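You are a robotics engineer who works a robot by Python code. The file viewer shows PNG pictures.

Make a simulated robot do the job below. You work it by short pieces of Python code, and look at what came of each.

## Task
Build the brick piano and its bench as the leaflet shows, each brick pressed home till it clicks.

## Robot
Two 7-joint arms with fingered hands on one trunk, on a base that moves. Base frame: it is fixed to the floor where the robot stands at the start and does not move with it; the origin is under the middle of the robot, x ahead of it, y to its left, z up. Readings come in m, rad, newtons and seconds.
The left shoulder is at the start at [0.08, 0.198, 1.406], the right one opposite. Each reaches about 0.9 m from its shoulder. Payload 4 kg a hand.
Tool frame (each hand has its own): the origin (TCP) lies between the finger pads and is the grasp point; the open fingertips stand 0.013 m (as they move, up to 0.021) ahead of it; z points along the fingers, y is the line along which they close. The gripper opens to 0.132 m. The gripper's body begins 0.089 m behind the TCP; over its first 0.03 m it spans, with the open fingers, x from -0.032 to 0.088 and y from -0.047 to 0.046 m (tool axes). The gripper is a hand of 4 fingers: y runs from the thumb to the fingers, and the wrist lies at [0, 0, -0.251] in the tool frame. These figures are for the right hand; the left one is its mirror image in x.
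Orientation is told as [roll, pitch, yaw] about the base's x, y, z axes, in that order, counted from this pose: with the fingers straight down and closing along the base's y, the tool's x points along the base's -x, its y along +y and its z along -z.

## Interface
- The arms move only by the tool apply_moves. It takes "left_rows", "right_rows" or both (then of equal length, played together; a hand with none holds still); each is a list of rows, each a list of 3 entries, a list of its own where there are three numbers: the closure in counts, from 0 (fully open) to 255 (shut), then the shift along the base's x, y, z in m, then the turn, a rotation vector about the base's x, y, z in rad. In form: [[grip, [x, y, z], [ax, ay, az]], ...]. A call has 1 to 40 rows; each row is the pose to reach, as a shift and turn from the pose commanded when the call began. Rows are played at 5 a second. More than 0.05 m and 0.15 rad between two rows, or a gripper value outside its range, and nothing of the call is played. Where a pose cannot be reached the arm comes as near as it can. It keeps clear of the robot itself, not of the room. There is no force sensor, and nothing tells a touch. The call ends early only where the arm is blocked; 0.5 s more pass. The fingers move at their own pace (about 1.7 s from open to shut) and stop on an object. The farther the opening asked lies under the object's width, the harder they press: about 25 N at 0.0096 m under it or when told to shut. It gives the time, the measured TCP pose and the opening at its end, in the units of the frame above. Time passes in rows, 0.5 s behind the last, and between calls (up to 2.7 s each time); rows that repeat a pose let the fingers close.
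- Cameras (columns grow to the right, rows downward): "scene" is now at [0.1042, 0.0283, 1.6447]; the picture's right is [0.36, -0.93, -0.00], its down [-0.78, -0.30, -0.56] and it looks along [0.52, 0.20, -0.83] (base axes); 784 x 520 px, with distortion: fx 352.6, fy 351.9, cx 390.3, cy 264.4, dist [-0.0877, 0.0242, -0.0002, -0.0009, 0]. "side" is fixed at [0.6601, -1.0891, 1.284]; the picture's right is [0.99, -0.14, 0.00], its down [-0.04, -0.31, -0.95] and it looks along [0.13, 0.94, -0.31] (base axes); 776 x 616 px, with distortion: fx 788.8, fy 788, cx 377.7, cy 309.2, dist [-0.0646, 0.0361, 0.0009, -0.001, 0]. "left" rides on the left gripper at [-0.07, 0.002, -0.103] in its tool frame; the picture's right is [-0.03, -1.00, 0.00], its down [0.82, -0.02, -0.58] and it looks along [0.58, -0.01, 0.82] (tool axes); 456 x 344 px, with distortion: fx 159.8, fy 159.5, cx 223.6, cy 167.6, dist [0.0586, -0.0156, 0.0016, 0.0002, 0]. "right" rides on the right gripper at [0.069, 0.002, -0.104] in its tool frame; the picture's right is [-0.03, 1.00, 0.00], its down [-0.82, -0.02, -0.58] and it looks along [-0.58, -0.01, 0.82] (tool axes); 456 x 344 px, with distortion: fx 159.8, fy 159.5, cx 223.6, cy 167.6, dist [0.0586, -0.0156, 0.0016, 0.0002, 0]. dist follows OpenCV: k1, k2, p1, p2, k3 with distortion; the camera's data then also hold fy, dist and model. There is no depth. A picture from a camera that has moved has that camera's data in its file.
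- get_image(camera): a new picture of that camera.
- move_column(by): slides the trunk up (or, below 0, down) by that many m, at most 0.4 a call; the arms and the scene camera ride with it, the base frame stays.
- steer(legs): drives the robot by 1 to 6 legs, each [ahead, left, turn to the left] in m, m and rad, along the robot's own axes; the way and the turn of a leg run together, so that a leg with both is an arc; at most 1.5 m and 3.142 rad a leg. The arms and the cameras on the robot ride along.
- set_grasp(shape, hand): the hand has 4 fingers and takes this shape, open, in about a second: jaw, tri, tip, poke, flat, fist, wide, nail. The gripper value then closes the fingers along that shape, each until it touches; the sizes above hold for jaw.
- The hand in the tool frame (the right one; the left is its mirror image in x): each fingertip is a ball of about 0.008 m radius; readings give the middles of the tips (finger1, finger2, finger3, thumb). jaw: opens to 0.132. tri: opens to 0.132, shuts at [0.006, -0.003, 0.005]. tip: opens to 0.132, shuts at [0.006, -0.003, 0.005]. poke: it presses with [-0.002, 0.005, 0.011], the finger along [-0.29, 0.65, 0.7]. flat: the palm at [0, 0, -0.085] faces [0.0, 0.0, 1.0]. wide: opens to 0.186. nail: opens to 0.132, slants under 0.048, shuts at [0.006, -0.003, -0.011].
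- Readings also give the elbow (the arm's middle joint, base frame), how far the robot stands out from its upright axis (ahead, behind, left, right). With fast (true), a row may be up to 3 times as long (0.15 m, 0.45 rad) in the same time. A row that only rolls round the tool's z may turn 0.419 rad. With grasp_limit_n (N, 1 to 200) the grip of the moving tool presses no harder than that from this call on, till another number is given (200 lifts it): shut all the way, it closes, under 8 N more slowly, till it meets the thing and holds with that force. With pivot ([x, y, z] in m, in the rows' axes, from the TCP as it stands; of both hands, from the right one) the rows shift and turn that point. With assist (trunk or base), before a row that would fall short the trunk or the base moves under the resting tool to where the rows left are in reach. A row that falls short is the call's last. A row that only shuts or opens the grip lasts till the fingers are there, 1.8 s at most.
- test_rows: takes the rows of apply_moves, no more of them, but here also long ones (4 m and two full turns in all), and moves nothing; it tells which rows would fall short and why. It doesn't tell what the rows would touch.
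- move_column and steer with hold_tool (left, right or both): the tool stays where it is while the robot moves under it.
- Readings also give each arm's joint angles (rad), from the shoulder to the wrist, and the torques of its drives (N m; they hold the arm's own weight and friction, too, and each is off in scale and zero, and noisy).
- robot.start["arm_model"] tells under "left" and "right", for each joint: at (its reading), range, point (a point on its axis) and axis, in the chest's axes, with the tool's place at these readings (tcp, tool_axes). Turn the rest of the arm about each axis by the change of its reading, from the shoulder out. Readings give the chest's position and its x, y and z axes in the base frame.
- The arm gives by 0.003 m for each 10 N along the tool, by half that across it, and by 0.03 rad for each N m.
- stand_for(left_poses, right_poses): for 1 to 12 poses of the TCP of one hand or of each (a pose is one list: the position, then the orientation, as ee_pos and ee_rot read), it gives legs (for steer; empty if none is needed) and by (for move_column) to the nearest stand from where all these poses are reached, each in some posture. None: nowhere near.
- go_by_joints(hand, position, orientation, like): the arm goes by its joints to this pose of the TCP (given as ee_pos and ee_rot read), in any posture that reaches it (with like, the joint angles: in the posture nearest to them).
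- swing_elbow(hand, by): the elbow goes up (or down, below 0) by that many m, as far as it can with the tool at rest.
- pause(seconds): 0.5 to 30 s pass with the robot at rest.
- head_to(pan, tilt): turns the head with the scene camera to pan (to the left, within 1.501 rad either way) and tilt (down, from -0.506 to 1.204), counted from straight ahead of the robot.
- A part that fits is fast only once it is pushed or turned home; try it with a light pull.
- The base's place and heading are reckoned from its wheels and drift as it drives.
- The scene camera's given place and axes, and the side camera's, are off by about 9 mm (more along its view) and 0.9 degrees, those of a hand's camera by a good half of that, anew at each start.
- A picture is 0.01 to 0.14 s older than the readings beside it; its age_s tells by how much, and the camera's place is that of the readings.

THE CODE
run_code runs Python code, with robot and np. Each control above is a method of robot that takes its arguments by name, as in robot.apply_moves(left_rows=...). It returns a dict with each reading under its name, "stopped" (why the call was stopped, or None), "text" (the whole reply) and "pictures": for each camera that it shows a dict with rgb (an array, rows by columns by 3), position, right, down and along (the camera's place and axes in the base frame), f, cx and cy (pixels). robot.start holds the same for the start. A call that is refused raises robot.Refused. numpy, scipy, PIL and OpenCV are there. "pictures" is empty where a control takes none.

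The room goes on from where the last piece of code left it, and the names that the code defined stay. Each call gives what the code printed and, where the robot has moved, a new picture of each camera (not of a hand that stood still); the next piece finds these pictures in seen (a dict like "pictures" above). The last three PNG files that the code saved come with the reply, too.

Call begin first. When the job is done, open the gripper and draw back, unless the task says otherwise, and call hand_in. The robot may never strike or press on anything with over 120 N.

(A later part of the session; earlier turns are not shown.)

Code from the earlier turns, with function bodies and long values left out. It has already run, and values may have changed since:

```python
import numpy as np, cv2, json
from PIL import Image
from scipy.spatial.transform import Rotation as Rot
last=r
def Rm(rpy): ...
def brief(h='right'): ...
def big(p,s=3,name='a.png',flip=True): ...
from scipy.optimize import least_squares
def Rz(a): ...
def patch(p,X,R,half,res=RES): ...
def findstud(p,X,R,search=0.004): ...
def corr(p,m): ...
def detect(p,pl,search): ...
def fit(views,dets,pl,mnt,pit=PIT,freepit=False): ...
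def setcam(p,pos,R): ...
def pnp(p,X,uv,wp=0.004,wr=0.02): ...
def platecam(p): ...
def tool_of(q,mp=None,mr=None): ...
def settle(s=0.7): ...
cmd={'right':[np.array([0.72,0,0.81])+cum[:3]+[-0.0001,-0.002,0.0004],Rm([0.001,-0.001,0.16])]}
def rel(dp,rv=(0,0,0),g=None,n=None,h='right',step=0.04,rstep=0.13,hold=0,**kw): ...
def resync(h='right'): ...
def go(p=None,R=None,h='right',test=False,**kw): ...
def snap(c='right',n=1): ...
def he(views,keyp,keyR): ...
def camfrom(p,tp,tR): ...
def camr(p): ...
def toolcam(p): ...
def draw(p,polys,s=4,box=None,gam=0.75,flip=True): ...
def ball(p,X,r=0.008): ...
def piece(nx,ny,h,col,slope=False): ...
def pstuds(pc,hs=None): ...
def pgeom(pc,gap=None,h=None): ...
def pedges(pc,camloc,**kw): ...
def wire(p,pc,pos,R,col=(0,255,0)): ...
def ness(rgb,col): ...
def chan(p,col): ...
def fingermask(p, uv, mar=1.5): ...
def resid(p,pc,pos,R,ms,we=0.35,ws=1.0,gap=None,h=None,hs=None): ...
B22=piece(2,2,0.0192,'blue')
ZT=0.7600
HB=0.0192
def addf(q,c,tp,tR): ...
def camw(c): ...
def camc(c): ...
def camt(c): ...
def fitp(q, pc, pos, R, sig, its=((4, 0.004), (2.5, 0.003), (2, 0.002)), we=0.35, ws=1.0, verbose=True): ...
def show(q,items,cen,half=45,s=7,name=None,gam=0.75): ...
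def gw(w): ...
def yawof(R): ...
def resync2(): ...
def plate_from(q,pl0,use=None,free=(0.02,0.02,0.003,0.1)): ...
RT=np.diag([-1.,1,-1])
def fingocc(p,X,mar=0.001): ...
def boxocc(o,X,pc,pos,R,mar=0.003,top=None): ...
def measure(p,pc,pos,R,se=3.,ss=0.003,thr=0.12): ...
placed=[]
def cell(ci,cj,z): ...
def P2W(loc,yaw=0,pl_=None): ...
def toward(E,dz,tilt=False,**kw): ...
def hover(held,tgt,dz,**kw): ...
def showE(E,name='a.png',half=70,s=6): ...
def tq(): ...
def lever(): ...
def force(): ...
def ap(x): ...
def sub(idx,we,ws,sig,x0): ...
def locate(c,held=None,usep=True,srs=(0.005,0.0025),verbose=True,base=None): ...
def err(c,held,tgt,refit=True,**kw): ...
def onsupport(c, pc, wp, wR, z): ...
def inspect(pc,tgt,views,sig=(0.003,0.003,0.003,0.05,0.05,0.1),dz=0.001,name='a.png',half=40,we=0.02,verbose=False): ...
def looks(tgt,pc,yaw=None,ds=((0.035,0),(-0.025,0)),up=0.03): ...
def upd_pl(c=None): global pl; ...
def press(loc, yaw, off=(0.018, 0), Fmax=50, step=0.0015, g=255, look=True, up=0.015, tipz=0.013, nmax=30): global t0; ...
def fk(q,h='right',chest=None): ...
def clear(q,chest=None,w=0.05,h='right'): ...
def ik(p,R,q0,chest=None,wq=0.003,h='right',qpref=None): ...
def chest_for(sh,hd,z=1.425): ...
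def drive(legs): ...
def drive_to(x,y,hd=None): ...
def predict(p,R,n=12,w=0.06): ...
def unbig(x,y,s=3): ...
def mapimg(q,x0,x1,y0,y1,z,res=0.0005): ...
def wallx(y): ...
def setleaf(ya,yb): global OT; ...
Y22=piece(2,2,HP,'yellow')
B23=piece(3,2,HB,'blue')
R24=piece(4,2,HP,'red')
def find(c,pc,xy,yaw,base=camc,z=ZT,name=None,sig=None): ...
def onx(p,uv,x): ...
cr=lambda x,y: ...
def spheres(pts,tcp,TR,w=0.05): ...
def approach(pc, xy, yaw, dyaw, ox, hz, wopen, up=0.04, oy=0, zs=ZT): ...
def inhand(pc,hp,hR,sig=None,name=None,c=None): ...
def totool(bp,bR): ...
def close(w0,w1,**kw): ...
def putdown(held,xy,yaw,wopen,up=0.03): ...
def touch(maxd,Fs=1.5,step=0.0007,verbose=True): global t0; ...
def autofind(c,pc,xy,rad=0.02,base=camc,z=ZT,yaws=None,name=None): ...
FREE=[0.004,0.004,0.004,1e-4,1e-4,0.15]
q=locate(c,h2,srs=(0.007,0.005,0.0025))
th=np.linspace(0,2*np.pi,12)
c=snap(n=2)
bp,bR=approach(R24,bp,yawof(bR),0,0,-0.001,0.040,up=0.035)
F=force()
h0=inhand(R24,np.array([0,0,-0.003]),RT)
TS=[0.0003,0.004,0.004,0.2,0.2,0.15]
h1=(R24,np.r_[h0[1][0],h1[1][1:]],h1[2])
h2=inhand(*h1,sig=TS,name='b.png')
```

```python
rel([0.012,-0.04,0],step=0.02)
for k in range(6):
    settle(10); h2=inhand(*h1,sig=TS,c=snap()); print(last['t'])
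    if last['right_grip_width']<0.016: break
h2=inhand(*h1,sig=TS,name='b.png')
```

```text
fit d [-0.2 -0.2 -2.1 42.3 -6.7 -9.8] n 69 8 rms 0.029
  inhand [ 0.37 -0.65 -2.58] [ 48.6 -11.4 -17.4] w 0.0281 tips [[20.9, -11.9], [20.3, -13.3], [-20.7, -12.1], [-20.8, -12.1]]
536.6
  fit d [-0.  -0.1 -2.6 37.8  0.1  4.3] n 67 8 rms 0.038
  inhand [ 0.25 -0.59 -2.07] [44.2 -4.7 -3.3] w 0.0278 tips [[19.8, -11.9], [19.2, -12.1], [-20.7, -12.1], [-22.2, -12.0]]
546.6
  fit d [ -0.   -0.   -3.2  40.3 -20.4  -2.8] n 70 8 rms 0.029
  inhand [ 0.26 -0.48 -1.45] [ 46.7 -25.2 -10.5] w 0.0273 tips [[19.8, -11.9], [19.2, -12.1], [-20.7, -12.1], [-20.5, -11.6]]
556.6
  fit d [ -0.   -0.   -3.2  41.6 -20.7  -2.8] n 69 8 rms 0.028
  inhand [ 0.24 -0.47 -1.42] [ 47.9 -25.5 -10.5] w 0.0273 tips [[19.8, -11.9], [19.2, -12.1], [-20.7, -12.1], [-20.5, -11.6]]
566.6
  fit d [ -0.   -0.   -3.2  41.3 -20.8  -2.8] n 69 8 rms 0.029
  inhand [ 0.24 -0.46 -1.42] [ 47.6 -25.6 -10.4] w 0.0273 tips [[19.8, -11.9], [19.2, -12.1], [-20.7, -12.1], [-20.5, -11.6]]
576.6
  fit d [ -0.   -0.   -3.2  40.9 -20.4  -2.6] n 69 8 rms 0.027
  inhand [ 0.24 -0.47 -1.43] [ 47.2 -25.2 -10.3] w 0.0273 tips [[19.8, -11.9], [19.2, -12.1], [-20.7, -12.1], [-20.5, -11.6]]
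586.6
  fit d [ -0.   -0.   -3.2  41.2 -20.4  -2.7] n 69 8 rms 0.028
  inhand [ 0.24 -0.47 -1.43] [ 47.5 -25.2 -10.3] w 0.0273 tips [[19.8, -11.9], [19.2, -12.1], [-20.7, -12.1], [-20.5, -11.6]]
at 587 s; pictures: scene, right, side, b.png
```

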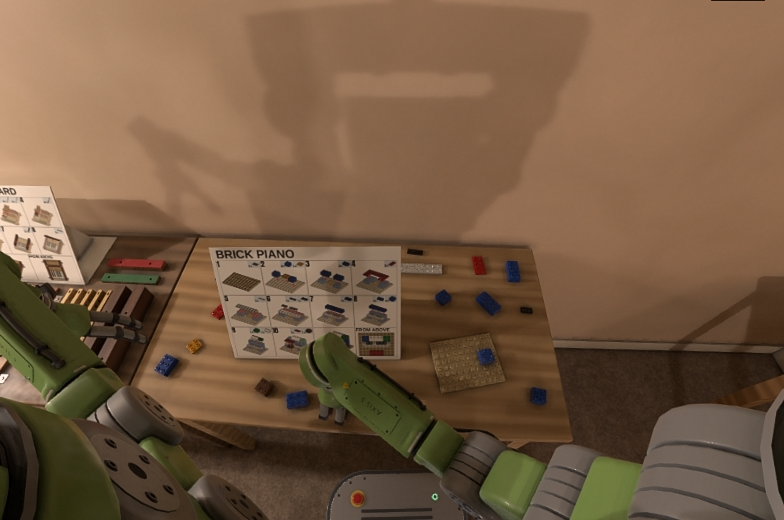

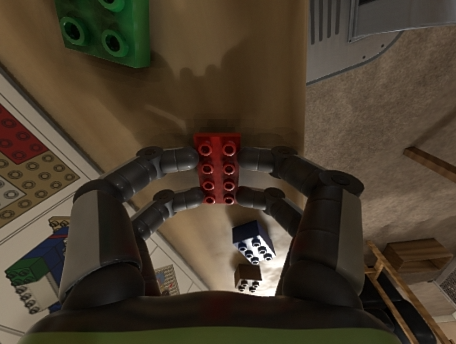

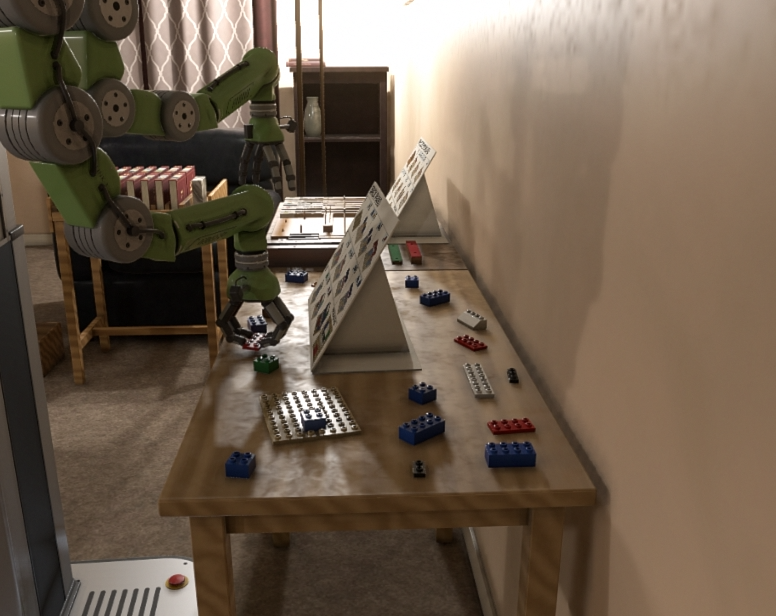

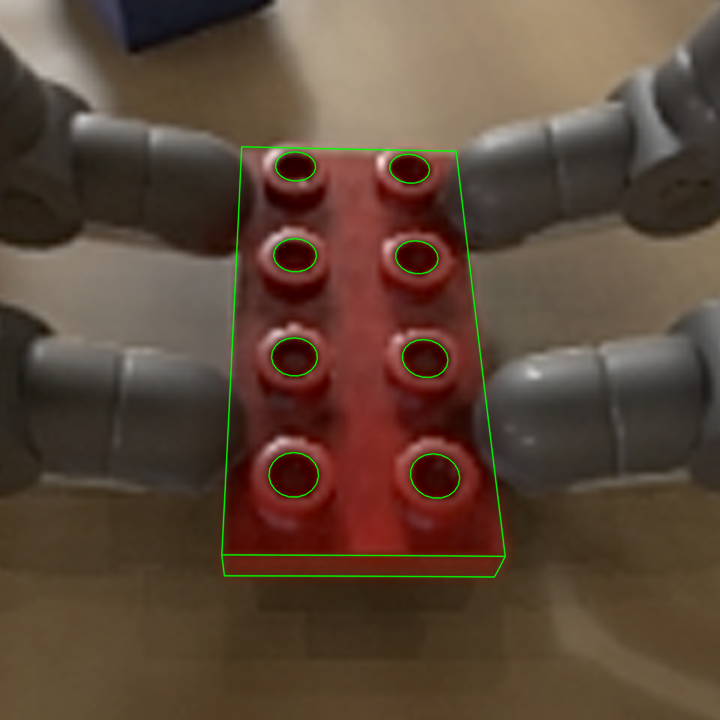

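```python
rel([0,0,-0.005]); settle(0.5); touch(0.009,1.5); rel([0,0,0],g=gw(0.042),hold=2); rel([0,0,0.045],step=0.015); settle()
locR0=find(snap(n=2),R24,cmd['right'][0],1.235)
go([0.66,0.10,0.86],[0,0,0.3])
drive_to(0.27,0.80,0.0); go([0.74,0.69,0.82],[0,0,0.0]); resync2(); brief()
c=snap(n=2); bp,bR=autofind(c,Y22,(0.765,0.70),rad=0.03,name='a.png')
```

```text
touch [-0.1, 0.2, -1.1, -0.4, -0.4, -0.1, -0.2, -0.2, 0.1, 2.9] z 0.7582
  fit d [-0.8 -0.8  0.   0.  -0.  -8.4] n 106 8 rms 0.042
  found [0.6208 0.2997 0.76  ] 1.2266
base [0.2749, 0.8117, -0.005] R [0.6494, 0.73, 0.8589] L [0.6323, 1.3699, 1.004]
resync [0.6 0.2 1.1] [ 0. -3.  3.]
right [0.7413, 0.6896, 0.8209] [0.0, -0.003, 0.003] w 0.0403 q [-0.194, 0.037, 0.239, 1.504, 2.351, 2.225, 0.965] base [0.2749, 0.8117, -0.005] t 609.0
  auto score 0.45
  fit d [-0.4 -0.   0.   0.  -0.  42.3] n 47 3 rms 0.026
  found [0.7663 0.707  0.76  ] -0.7535
at 609 s; pictures: scene, right, left, side, a.png
```

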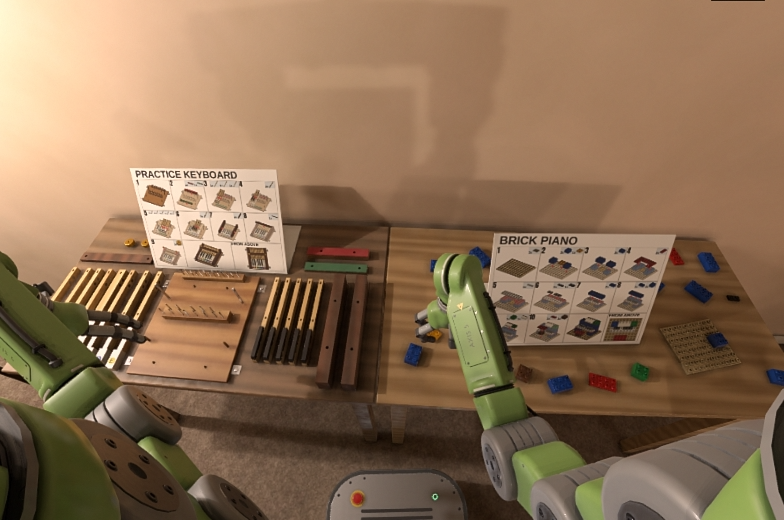

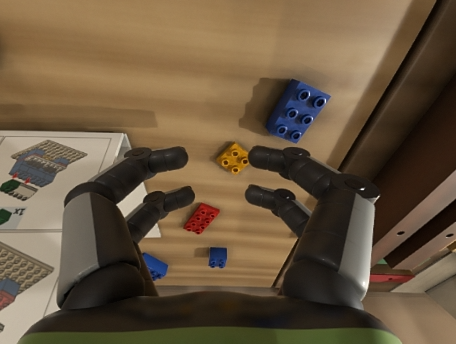

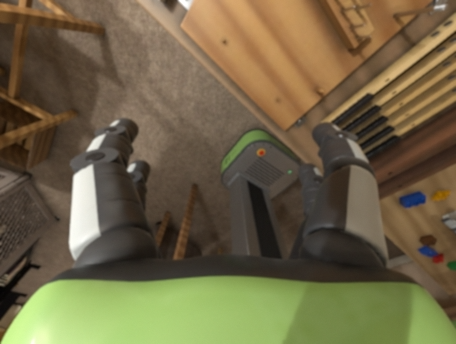

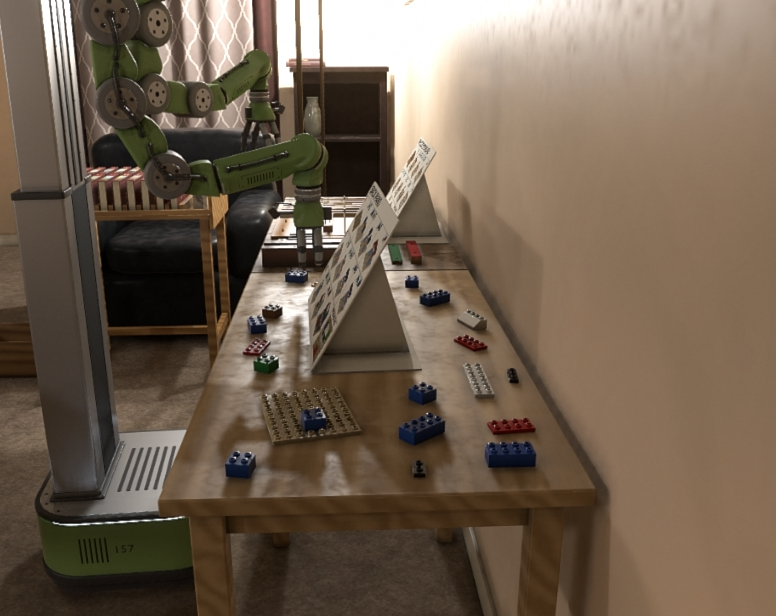

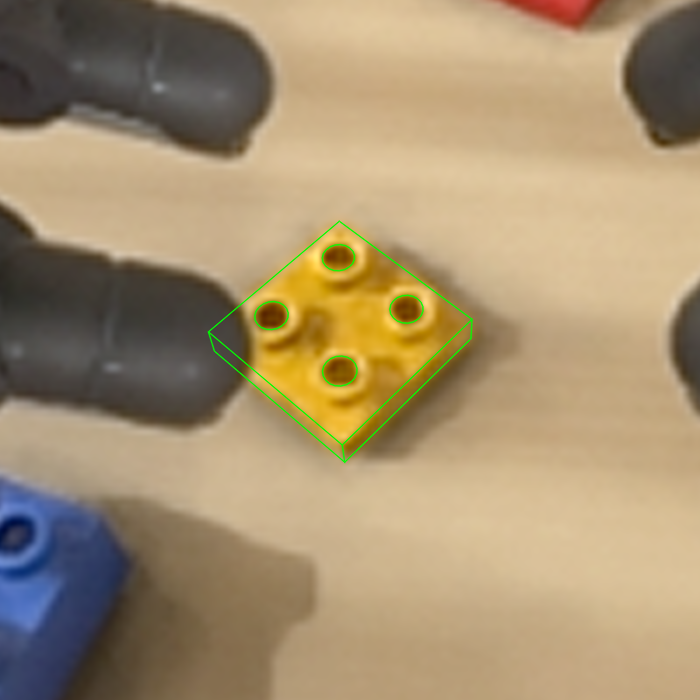

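```python
def nailgrab(pc,bp,yaw,dyaw,ox,wopen,wshut,up=0.03,down=0.004,lift=0.012,oy=0):
    bp,bR=approach(pc,bp,yaw,dyaw,ox,-0.001,wopen,up=up,oy=oy)
    settle(0.5); ok,F=touch(0.008); rel([0,0,-down],hold=2); settle(0.5); F=force(); print('  down force',round(F,1))
    hp,hR=totool(bp,bR); h0=inhand(pc,np.array([ox,oy,-0.003]),hR)
    rel([0,0,0],g=gw(wshut),hold=3); settle(0.5)
    rel([0,0,F/2200+lift],step=0.008); settle(0.5)
    return h0,inhand(*h0,sig=TS)
go([0.775,0.70,0.815],[0,0,-0.75])
h0,h1=nailgrab(Y22,bp,yawof(bR),0,0.018,0.040,0.0)
h1=(Y22,np.r_[h0[1][0],h1[1][1:]],h1[2])
for k in range(8):
    rel([0,-0.02*(-1)**k,0],step=0.02); settle(3); h2=inhand(*h1,sig=TS,c=snap()); print(last['t'])
    if last['right_fingertips'][0][1]<0.015: break
h2=inhand(*h1,sig=TS,name='b.png')
```

```text
resync [ 0.1 -0.1 -1.6] [0.7 0.7 1.5]
  fit d [-1.1 -0.7 -0.   0.  -0.  10.5] n 90 4 rms 0.041
  found [0.7651 0.7073 0.76  ] -0.743
  fit d [ 0.1 -0.2 -0.   0.  -0.   5.4] n 94 4 rms 0.049
  found [0.765 0.707 0.76 ] -0.7375
  touch [-1.3, 0.2, -0.4, -0.3, 0.2, -0.4, 0.0, 1.1, 4.3] z 0.7557
  down force 11.3
  fit d [ 0.3 -0.8  0.  -0.  -0.  -0. ] n 94 4 rms 0.027
  inhand [17.71 -0.76 -3.  ] [-0. -0. -0.] w 0.0399 tips [[28.2, -10.6], [26.9, -10.6], [-27.3, -10.9], [-27.5, -10.6]]
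  fit d [ 0.2  1.3 -3.3 81.4 28.5 50.5] n 61 4 rms 0.04
  inhand [17.49  0.54  0.28] [81.4 28.5 50.5] w 0.0108 tips [[20.7, -10.4], [5.3, -13.4], [-5.2, -13.4], [-20.3, -8.7]]
  fit d [  0.    0.8  -0.9 -74.9  21.8 -46.9] n 60 4 rms 0.021
  inhand [17.75  1.44  1.14] [ 5.3 50.2  5.5] w 0.0094 tips [[21.8, -9.4], [5.3, -13.4], [-5.2, -13.4], [-19.1, -9.8]]
629.5
  fit d [  0.    0.6  -0.9 -57.7  24.5 -50.4] n 59 4 rms 0.024
  inhand [17.75  1.16  1.11] [22.4 53.5  1.9] w 0.0094 tips [[20.5, -10.0], [5.3, -13.4], [-5.2, -13.4], [-19.1, -9.8]]
633.2
  fit d [  0.    0.6  -0.9 -57.3  22.  -47.6] n 59 4 rms 0.024
  inhand [17.76  1.17  1.15] [22.8 51.   4.6] w 0.0094 tips [[20.5, -10.0], [5.3, -13.4], [-5.2, -13.4], [-19.1, -9.8]]
637.1
  fit d [  0.1   0.6  -0.7 -62.7   4.3 -30.1] n 58 4 rms 0.028
  inhand [17.62  1.21  0.96] [18.2 32.4 21.4] w 0.0094 tips [[20.5, -10.0], [5.3, -13.4], [-5.2, -13.4], [-19.1, -9.8]]
640.8
  fit d [  0.2   0.6  -0.8 -62.8   0.9 -29.3] n 58 4 rms 0.033
  inhand [17.58  1.18  1.02] [18.1 29.  22.1] w 0.0094 tips [[20.5, -10.0], [5.3, -13.4], [-5.2, -13.4], [-19.1, -9.8]]
644.5
  fit d [  0.2   0.6  -0.8 -63.8   3.6 -31.1] n 58 4 rms 0.03
  inhand [17.59  1.2   1.  ] [17.1 31.8 20.5] w 0.0094 tips [[20.5, -10.0], [5.3, -13.4], [-5.2, -13.4], [-19.1, -9.8]]
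648.2
  fit d [ -0.2   0.5  -3.2 -86.1  72.4 -96.6] n 56 4 rms 0.051
  inhand [18.01  1.26  3.41] [ -8.  102.5 -42. ] w 0.0111 tips [[21.6, -9.5], [5.3, -13.4], [-5.2, -13.4], [-19.1, -10.2]]
651.9
  fit d [  -0.2    0.5   -3.2  -91.1   81.5 -107.6] n 61 4 rms 0.057
  inhand [18.04  1.27  3.45] [-13.4 111.9 -52.5] w 0.0119 tips [[21.6, -9.5], [5.3, -13.4], [-5.2, -13.4], [-19.1, -10.2]]
655.6
  fit d [  -0.2    0.5   -3.2  -90.    81.  -107. ] n 61 4 rms 0.059
  inhand [18.04  1.28  3.43] [-12.2 111.4 -51.9] w 0.0119 tips [[21.6, -9.5], [5.3, -13.4], [-5.2, -13.4], [-19.1, -10.2]]
at 656 s; pictures: scene, right, side, b.png
```

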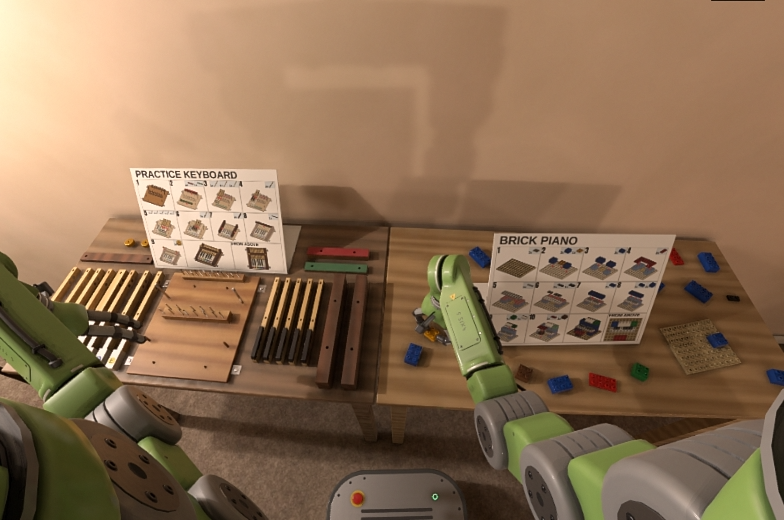

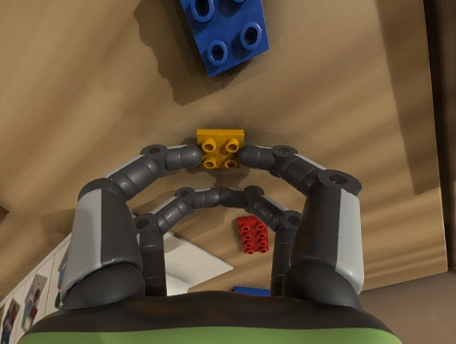

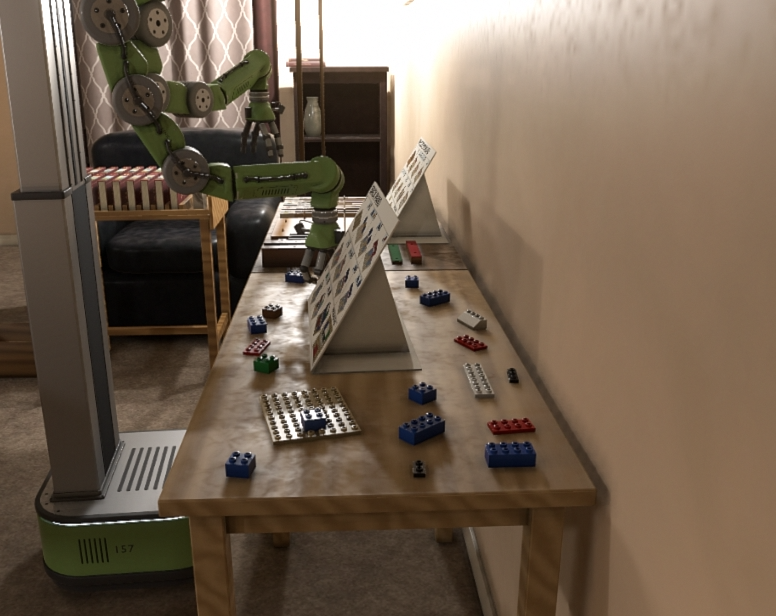

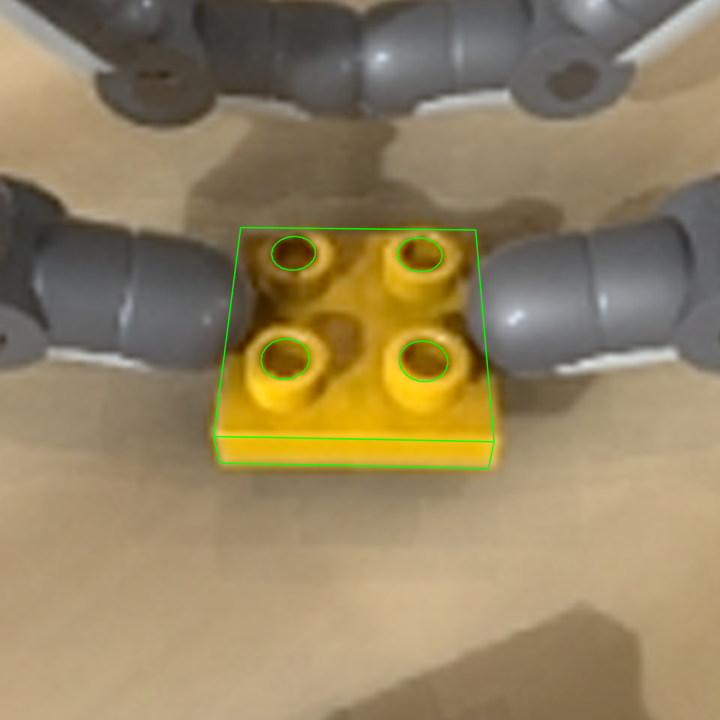

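```python
rel([0.02,-0.01,-0.003],step=0.02); touch(0.008,1.5); rel([0,0,0],g=gw(0.042),hold=3); rel([0,0,0.035],step=0.015); settle()
bp,bR=autofind(snap(n=2),Y22,(0.785,0.697),yaws=np.arange(-1.3,-0.2,0.025))
predict(bp,[0,0,yawof(bR)+np.pi/4],w=0.06)
h0,h1=nailgrab(Y22,bp,yawof(bR),np.pi/4,0,0.028,0.0)
h1=(Y22,np.r_[h0[1][0],h1[1][1:]],h1[2])
for k in range(6):
    rel([0,0.02*(-1)**k,0],step=0.02); settle(4); h2=inhand(*h1,sig=TS,c=snap()); print(last['t'])
    if last['right_fingertips'][0][1]<0.008: break
h2=inhand(*h1,sig=TS,name='b.png')
```

```text
touch [1.5, 3.3] z 0.7644
  auto score 0.2
  fit d [  -1.9    1.9    0.     0.    -0.  -270.6] n 40 2 rms 0.08
  found [0.7942 0.7113 0.76  ] -1.0206
  predict: ik err 0.0 leaflet 0.029 (end 0.059 ) wall 0.3 q [-0.22  0.32  0.05  1.15  2.56  1.84  1.44]
resync [ 0.  -0.4  0.3] [-2.6 -2.4 -3.8]
  fit d [ 0.4 -0.2  0.   0.  -0.   2.5] n 27 2 rms 0.399
  found [0.7942 0.7108 0.76  ] -1.0181
  fit d [  1.2  -1.6  -0.   -0.    0.  102.5] n 33 2 rms 0.202
  found [0.7934 0.7089 0.76  ] -0.9156
  touch [3.7] z 0.7613
  down force 7.9
  fit d [ -4.1  -1.7   0.    0.    0.  -33.7] n 32 2 rms 0.067
  inhand [ 4.06  1.71 -3.  ] [   0.    -0.  -819.1] w 0.0279 tips [[20.8, -10.9], [20.9, -11.1], [-21.1, -10.4], [-22.0, -11.1]]
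  fit d [ -0.    8.4  -8.8  57.8 235.4 323.9] n 17 2 rms 0.116
  inhand [-2.09  7.48  5.77] [ 147.6  194.  -491.2] w 0.0 tips [[5.1, -11.0], [7.0, -14.9], [-3.9, -14.2], [-3.3, -10.8]]
  fit d [-0.  -0.8 -0.3  4.3  3.9 14.2] n 6 0 rms 0.019
  inhand [4.48 6.86 6.14] [ 154.1  195.6 -477.2] w 0.0 tips [[5.1, -11.0], [7.0, -14.9], [-3.9, -14.2], [-3.3, -10.8]]
679.2
  fit d [-0.  -0.8 -0.3  4.7  3.  14.2] n 6 0 rms 0.018
  inhand [4.47 6.85 6.11] [ 154.2  194.6 -477.4] w 0.0 tips [[5.1, -11.0], [7.0, -14.9], [-3.9, -14.2], [-3.3, -10.8]]
at 679 s; pictures: scene, right, side, b.png
```

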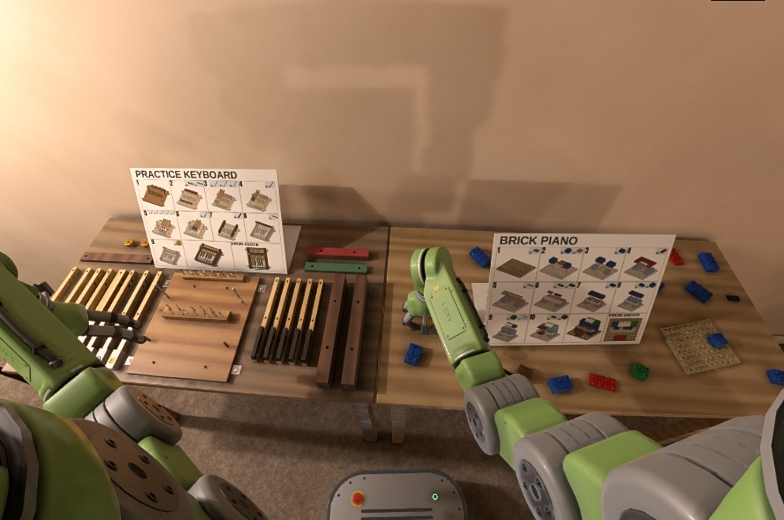

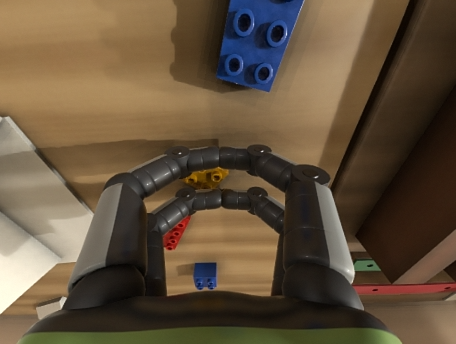

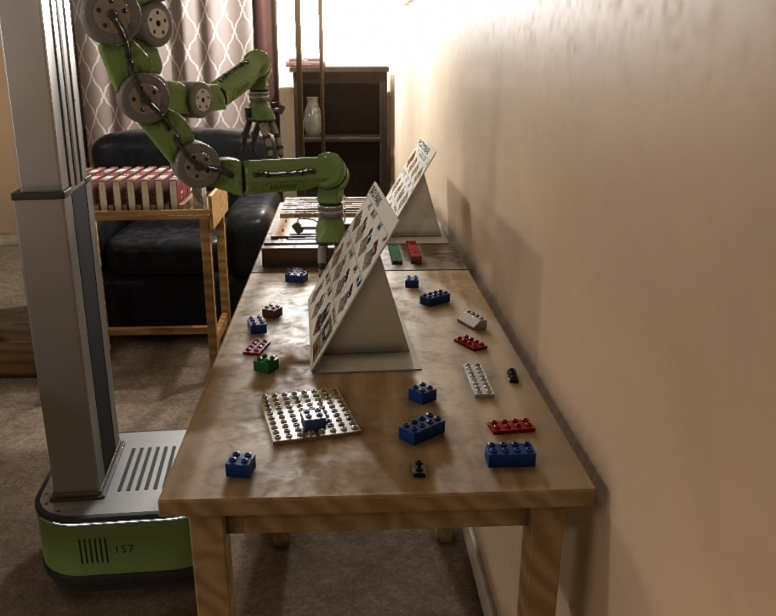

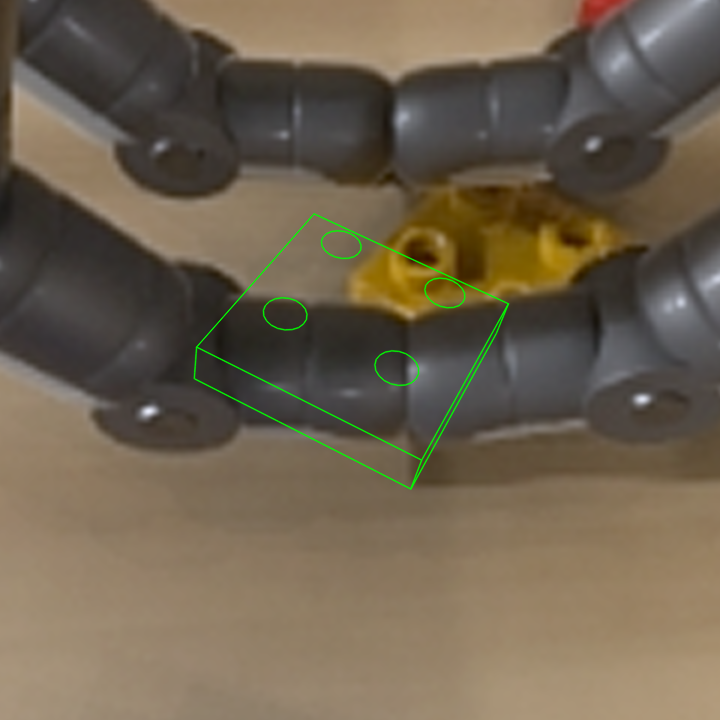

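```python
def fitp(q,pc,pos,R,sig,its=((4,0.004),(2.5,0.003),(2,0.002)),we=0.35,ws=1.0,verbose=True):
    global FITQ
    pos=np.array(pos,float); sig=np.array(sig,float); x=np.zeros(6)
    ap=lambda x:(pos+R@x[:3],R@Rot.from_rotvec(x[3:]).as_matrix())
    for se,ss in its:
        ms=measure(q,pc,*ap(x),se,ss)
        s=least_squares(lambda x:np.r_[resid(q,pc,*ap(x),ms,we,ws),0.15*x/sig],x,loss='soft_l1',f_scale=0.15,x_scale=np.minimum(sig,0.001)); x=s.x
    rs=resid(q,pc,*ap(x),([],ms[1]),0,1)
    FITQ=dict(ns=len(ms[1]),ne=len(ms[0]),rms=float(np.sqrt(np.mean(rs**2))) if len(rs) else 9.,tot=len(pstuds(pc)))
    return ap(x)
def fq(): return 'studs %d/%d rms %.2f'%(FITQ['ns'],FITQ['tot'],FITQ['rms'])
def good(): return FITQ['ns']>=max(2,int(np.ceil(0.7*FITQ['tot']))) and FITQ['rms']<0.35
def find(c,pc,xy,yaw,base=camc,z=ZT,name=None,sig=None,check=True):
    q=base(c); bp,bR=fitp(q,pc,[xy[0],xy[1],z],Rz(yaw),sig or [0.01,0.01,1e-5,1e-5,1e-5,0.2],its=((4,0.005),(2.5,0.003),(2,0.002)),we=0.05)
    print('  found',bp,round(yawof(bR),4),fq())
    if name or not good(): show(q,[(pc,bp,bR)],bp,50,7,name or 'bad.png')
    if check and not good(): raise RuntimeError('poor fit')
    return bp,bR
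def inhand(pc,hp,hR,sig=None,name=None,c=None,check=True):
    c=c or snap(n=2); q=camt(c); hp,hR=fitp(q,pc,hp,hR,sig or [0.004,0.004,1e-5,1e-4,1e-4,0.15],we=0.02)
    print('  inhand',np.round(hp*1000,2),np.round(Rot.from_matrix(RT@hR).as_rotvec()*1000,1),'w',c['w'],fq(),'t',last['t'])
    if name or not good(): show(q,[(pc,hp,hR)],hp,60,6,name or 'bad.png')
    if check and not good(): raise RuntimeError('poor in-hand fit')
    return (pc,hp,hR)
rel([0,0,0.02],step=0.01); rel([-0.01,-0.01,0.01],g=gw(0.06),hold=3); settle()
bp,bR=autofind(snap(n=2),Y22,(0.787,0.70),name='a.png')
```

```text
auto score 0.45
  found [0.8027 0.7121 0.76  ] -0.7951 studs 4/4 rms 0.05
at 682 s; pictures: scene, right, side, a.png
```

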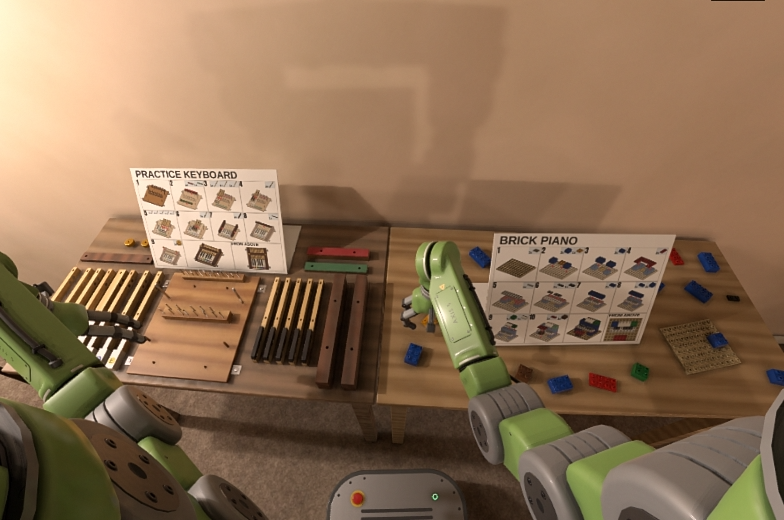

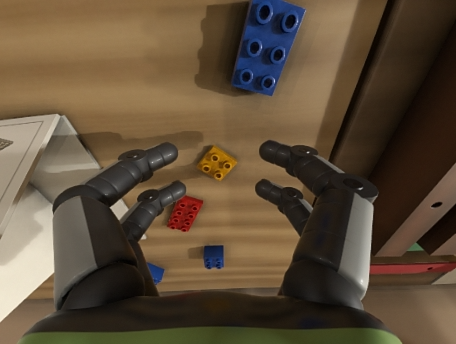

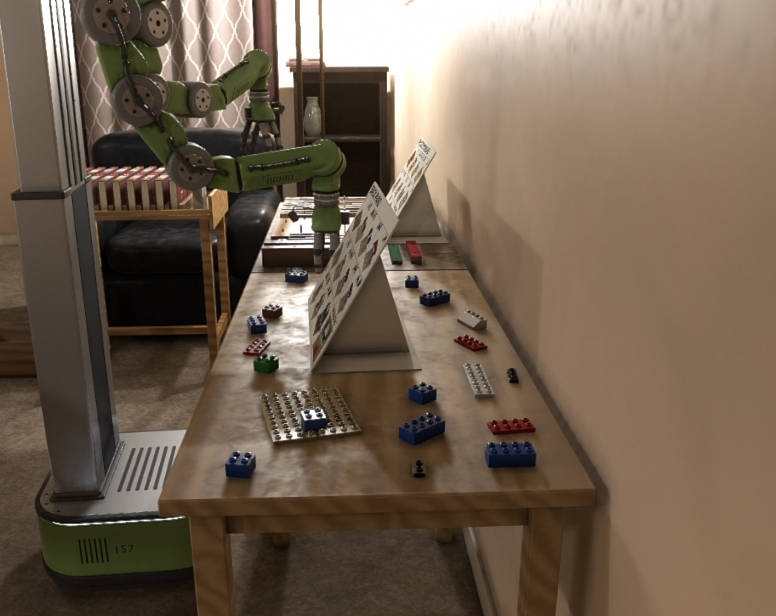

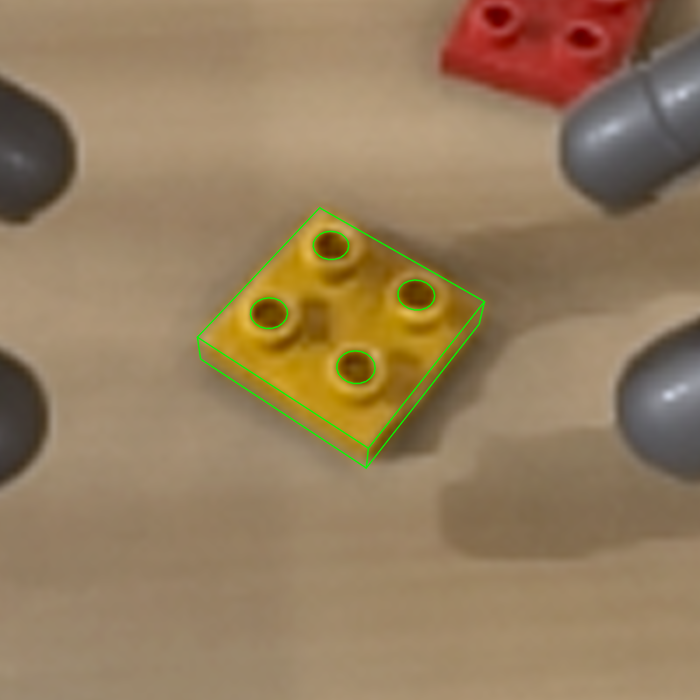

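```python
h0,h1=nailgrab(Y22,bp,yawof(bR),np.pi/4,0,0.036,0.0,up=0.02)
h1=(Y22,np.r_[h0[1][0],h1[1][1:]],h1[2])
for k in range(6):
    rel([-0.02*(-1)**k,0,0],step=0.02); settle(4); h2=inhand(*h1,sig=TS,c=snap())
h2=inhand(*h1,sig=TS,name='b.png'); print(last['right_fingertips'])
```

```text
resync [0.1 0.6 0.7] [ 0.   3.  -0.3]
  found [0.8032 0.7132 0.76  ] -0.7955 studs 4/4 rms 0.09
  found [0.8038 0.7133 0.76  ] -0.7955 studs 4/4 rms 0.15
  touch [-0.7, -0.7, -0.9, -0.7, -1.1, 0.8, 1.8] z 0.7571
  down force 10.9
  inhand [ 0.76  0.44 -3.  ] [   0.    -0.  -784.1] w 0.0369 studs 4/4 rms 0.12 t 692.7
  inhand [ 1.98 -1.3  -5.27] [  45.4   28.2 -758.3] w 0.0112 studs 4/4 rms 0.16 t 696.2
  inhand [ 0.56 -1.11 -3.57] [  14.2  -15.9 -753.8] w 0.012 studs 4/4 rms 0.15 t 701.0
  inhand [ 0.49 -1.01 -3.45] [  18.3  -13.  -748.1] w 0.012 studs 4/4 rms 0.14 t 705.8
  inhand [ 1.1  -1.7  -5.62] [ 241.9  111.6 -441.8] w 0.0 studs 2/4 rms 0.01 t 710.6
Traceback (most recent call last):
  File "code61", line 5, in <module>
    rel([-0.02*(-1)**k,0,0],step=0.02); settle(4); h2=inhand(*h1,sig=TS,c=snap())
                                                      ~~~~~~^^^^^^^^^^^^^^^^^^^^^
  File "code60", line 24, in inhand
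    if check and not good(): raise RuntimeError('poor in-hand fit')
                             ^^^^^^^^^^^^^^^^^^^^^^^^^^^^^^^^^^^^^^
RuntimeError: poor in-hand fit
at 711 s; pictures: scene, right, side, bad.png
```

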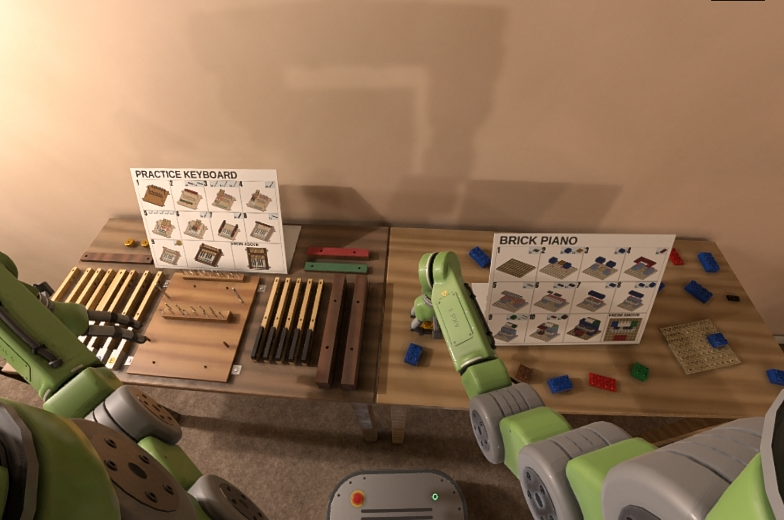

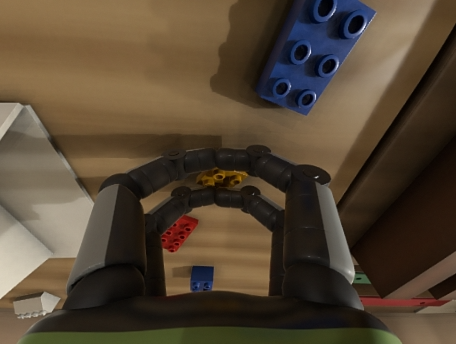

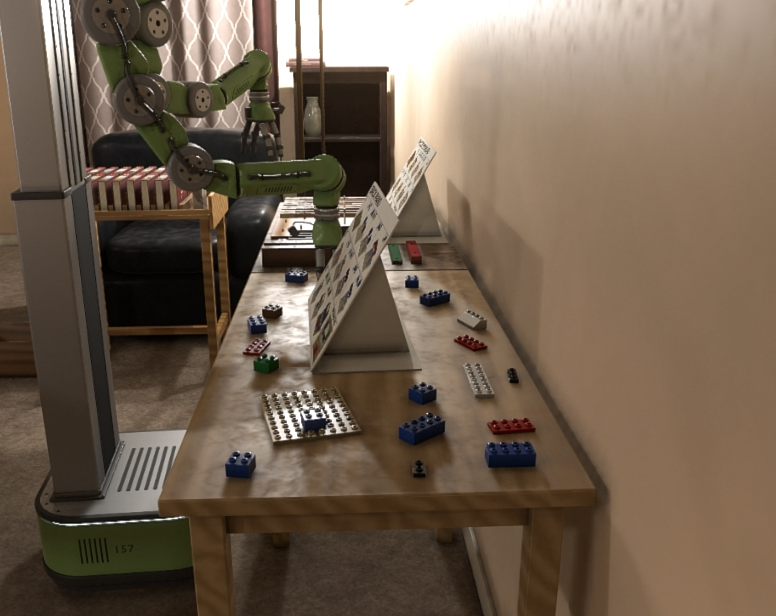

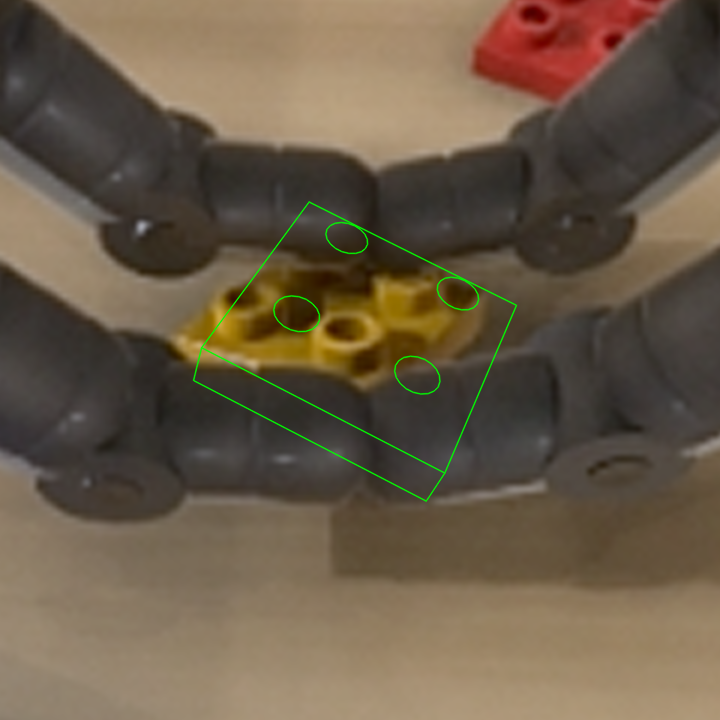

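```python
rel([0,0,0],g=gw(0.02),hold=2); rel([0,0,0],g=gw(0.046),hold=3); settle(); rel([0,0,0.03],step=0.01,g=gw(0.06)); settle()
c=snap(n=2); big(c)
bp,bR=autofind(c,Y22,(0.787,0.713),rad=0.025,name='b.png')
```

```text
auto score 0.45
  found [0.7923 0.7163 0.76  ] -0.6145 studs 4/4 rms 0.09
at 716 s; pictures: scene, right, side, a.png, b.png
```

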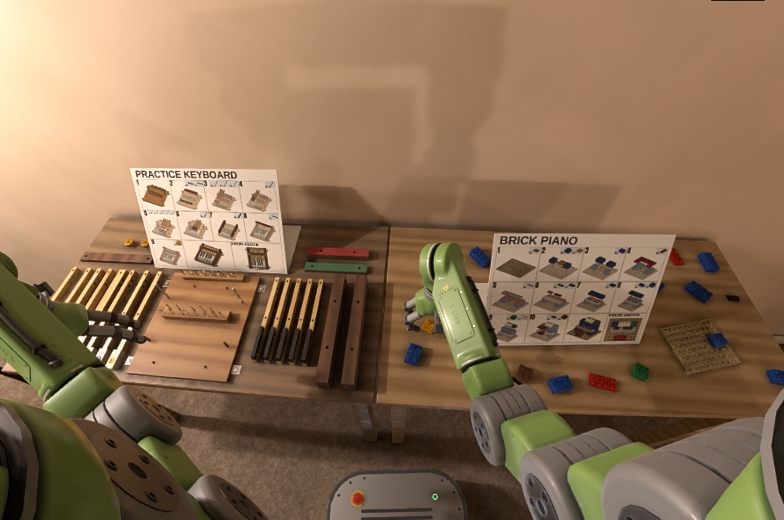

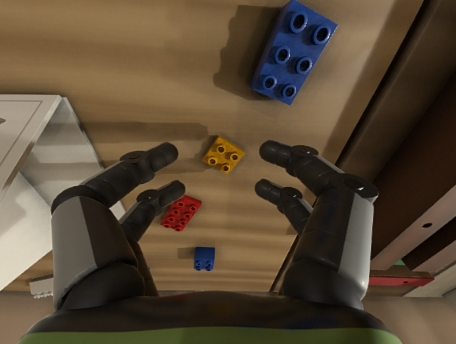

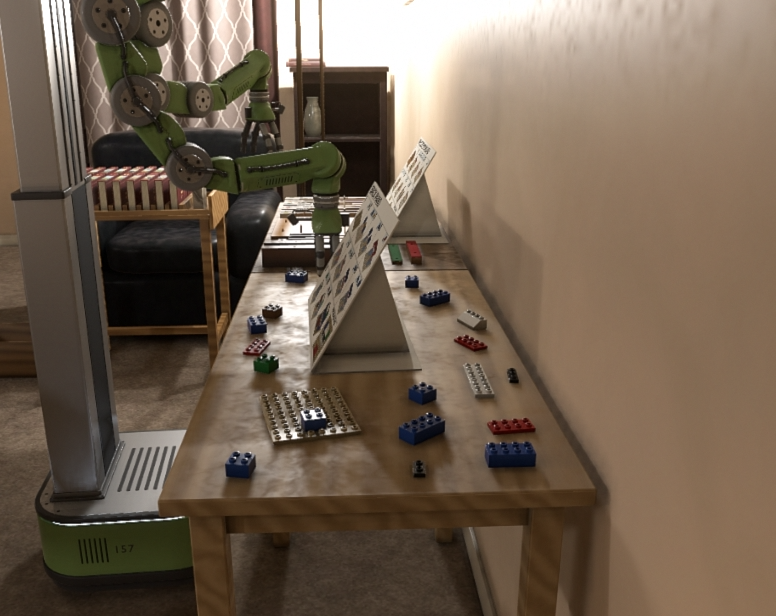

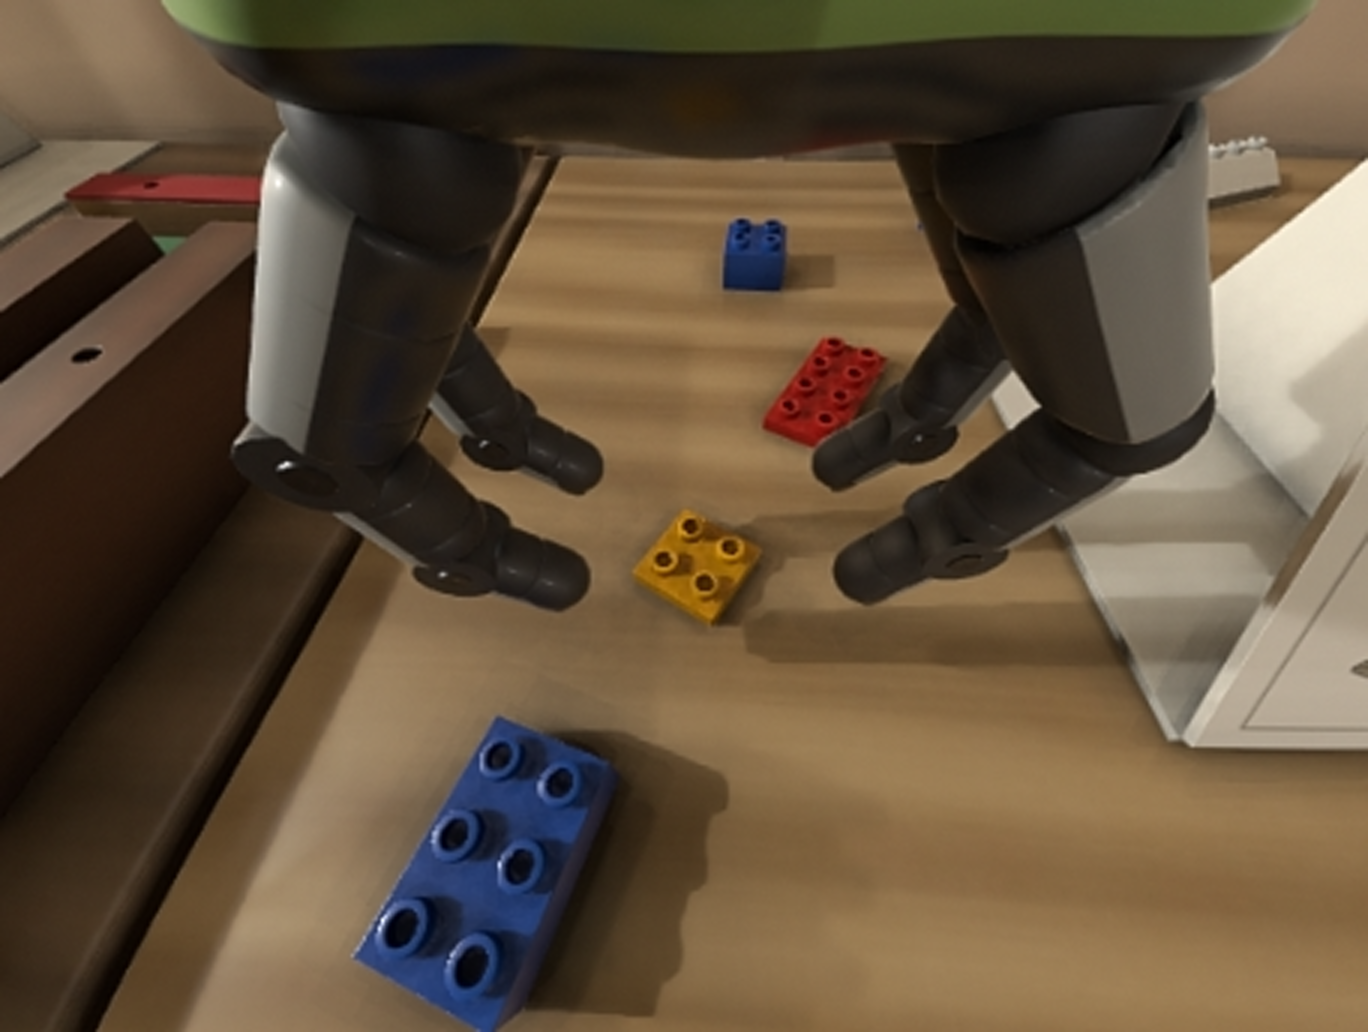

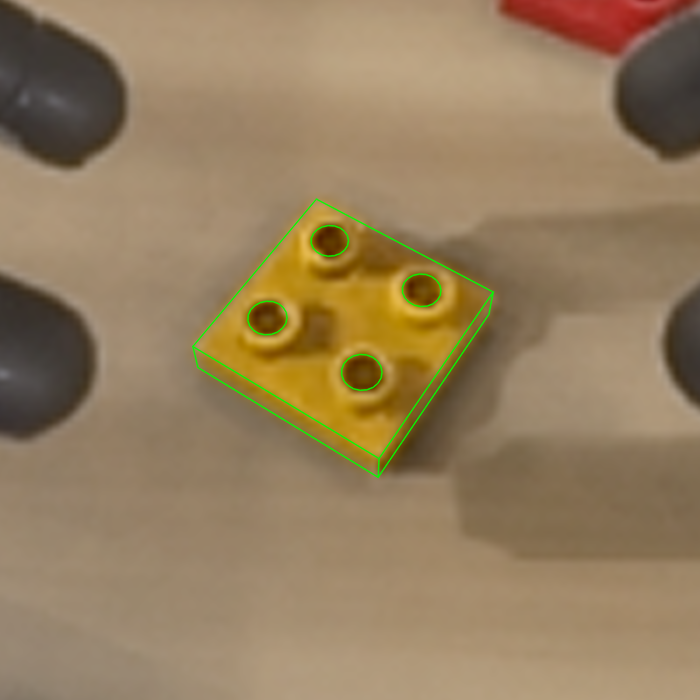

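```python
yb=(bp.copy(),yawof(bR))
go([0.73,0.75,0.815],[0,0,-0.39]); settle(); Bp,BR=autofind(snap(n=2),B23,(0.712,0.759))
tp_=Bp+BR@np.array([0.008,0,HB+0.0036]); print(tp_)
go([0.80,0.71,0.80],[0,0,-0.6])
h0,h1=nailgrab(Y22,yb[0],yb[1],0,0.018,0.040,0.0,lift=0.008)
h1=(Y22,np.r_[h0[1][0],h1[1][1:]],h1[2])
def over(held,pos,R,dz,**kw):
    pc,hp,hR=held; Rt=Rm([0,0,yawof(R)-yawof(RT@hR)]); return go(pos+[0,0,dz]-Rt@hp,Rt,**kw)
rel([0,0,0.024],step=0.012); over(h1,tp_,BR,0.006,step=0.025); settle(0.5)
h2=inhand(*h1,sig=TS,c=snap()); over(h2,tp_,BR,0.0005,hold=1)
rel([0,0,0],g=gw(0.042),hold=1); rel([0,0,0.025],step=0.012); rel([0,0,0],g=gw(0.06)); settle()
c=snap(n=2); yp,yR=find(c,Y22,tp_,yawof(BR),z=tp_[2],name='a.png'); print(BR.T@(yp-tp_))
```

```text
auto score 0.45
  found [0.712  0.7626 0.76  ] -0.3925 studs 6/6 rms 0.12
[0.7194 0.7595 0.7828]
resync [ 0.6 -0.  -0.4] [ 3.6 -0.1  0.5]
  found [0.7908 0.7154 0.76  ] -0.611 studs 4/4 rms 0.09
  found [0.7914 0.7151 0.76  ] -0.6153 studs 4/4 rms 0.11
  touch [0.0, -0.1, -0.4, -0.3, -0.9, 0.4, 2.3] z 0.7571
  down force 10.6
  inhand [19.04  0.23 -3.  ] [-0.  -0.  -5.1] w 0.0402 studs 4/4 rms 0.05 t 731.3
  inhand [18.57  0.71 -0.95] [119.7 -79.   44.5] w 0.0099 studs 4/4 rms 0.13 t 734.5
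  inhand [18.98 -0.63 -0.31] [ 86.   42.3 201.7] w 0.0112 studs 2/4 rms 0.01 t 737.1
Traceback (most recent call last):
  File "code63", line 11, in <module>
    h2=inhand(*h1,sig=TS,c=snap()); over(h2,tp_,BR,0.0005,hold=1)
  File "code60", line 24, in inhand
    if check and not good(): raise RuntimeError('poor in-hand fit')
                             ^^^^^^^^^^^^^^^^^^^^^^^^^^^^^^^^^^^^^^
RuntimeError: poor in-hand fit
at 737 s; pictures: scene, right, side, bad.png
```

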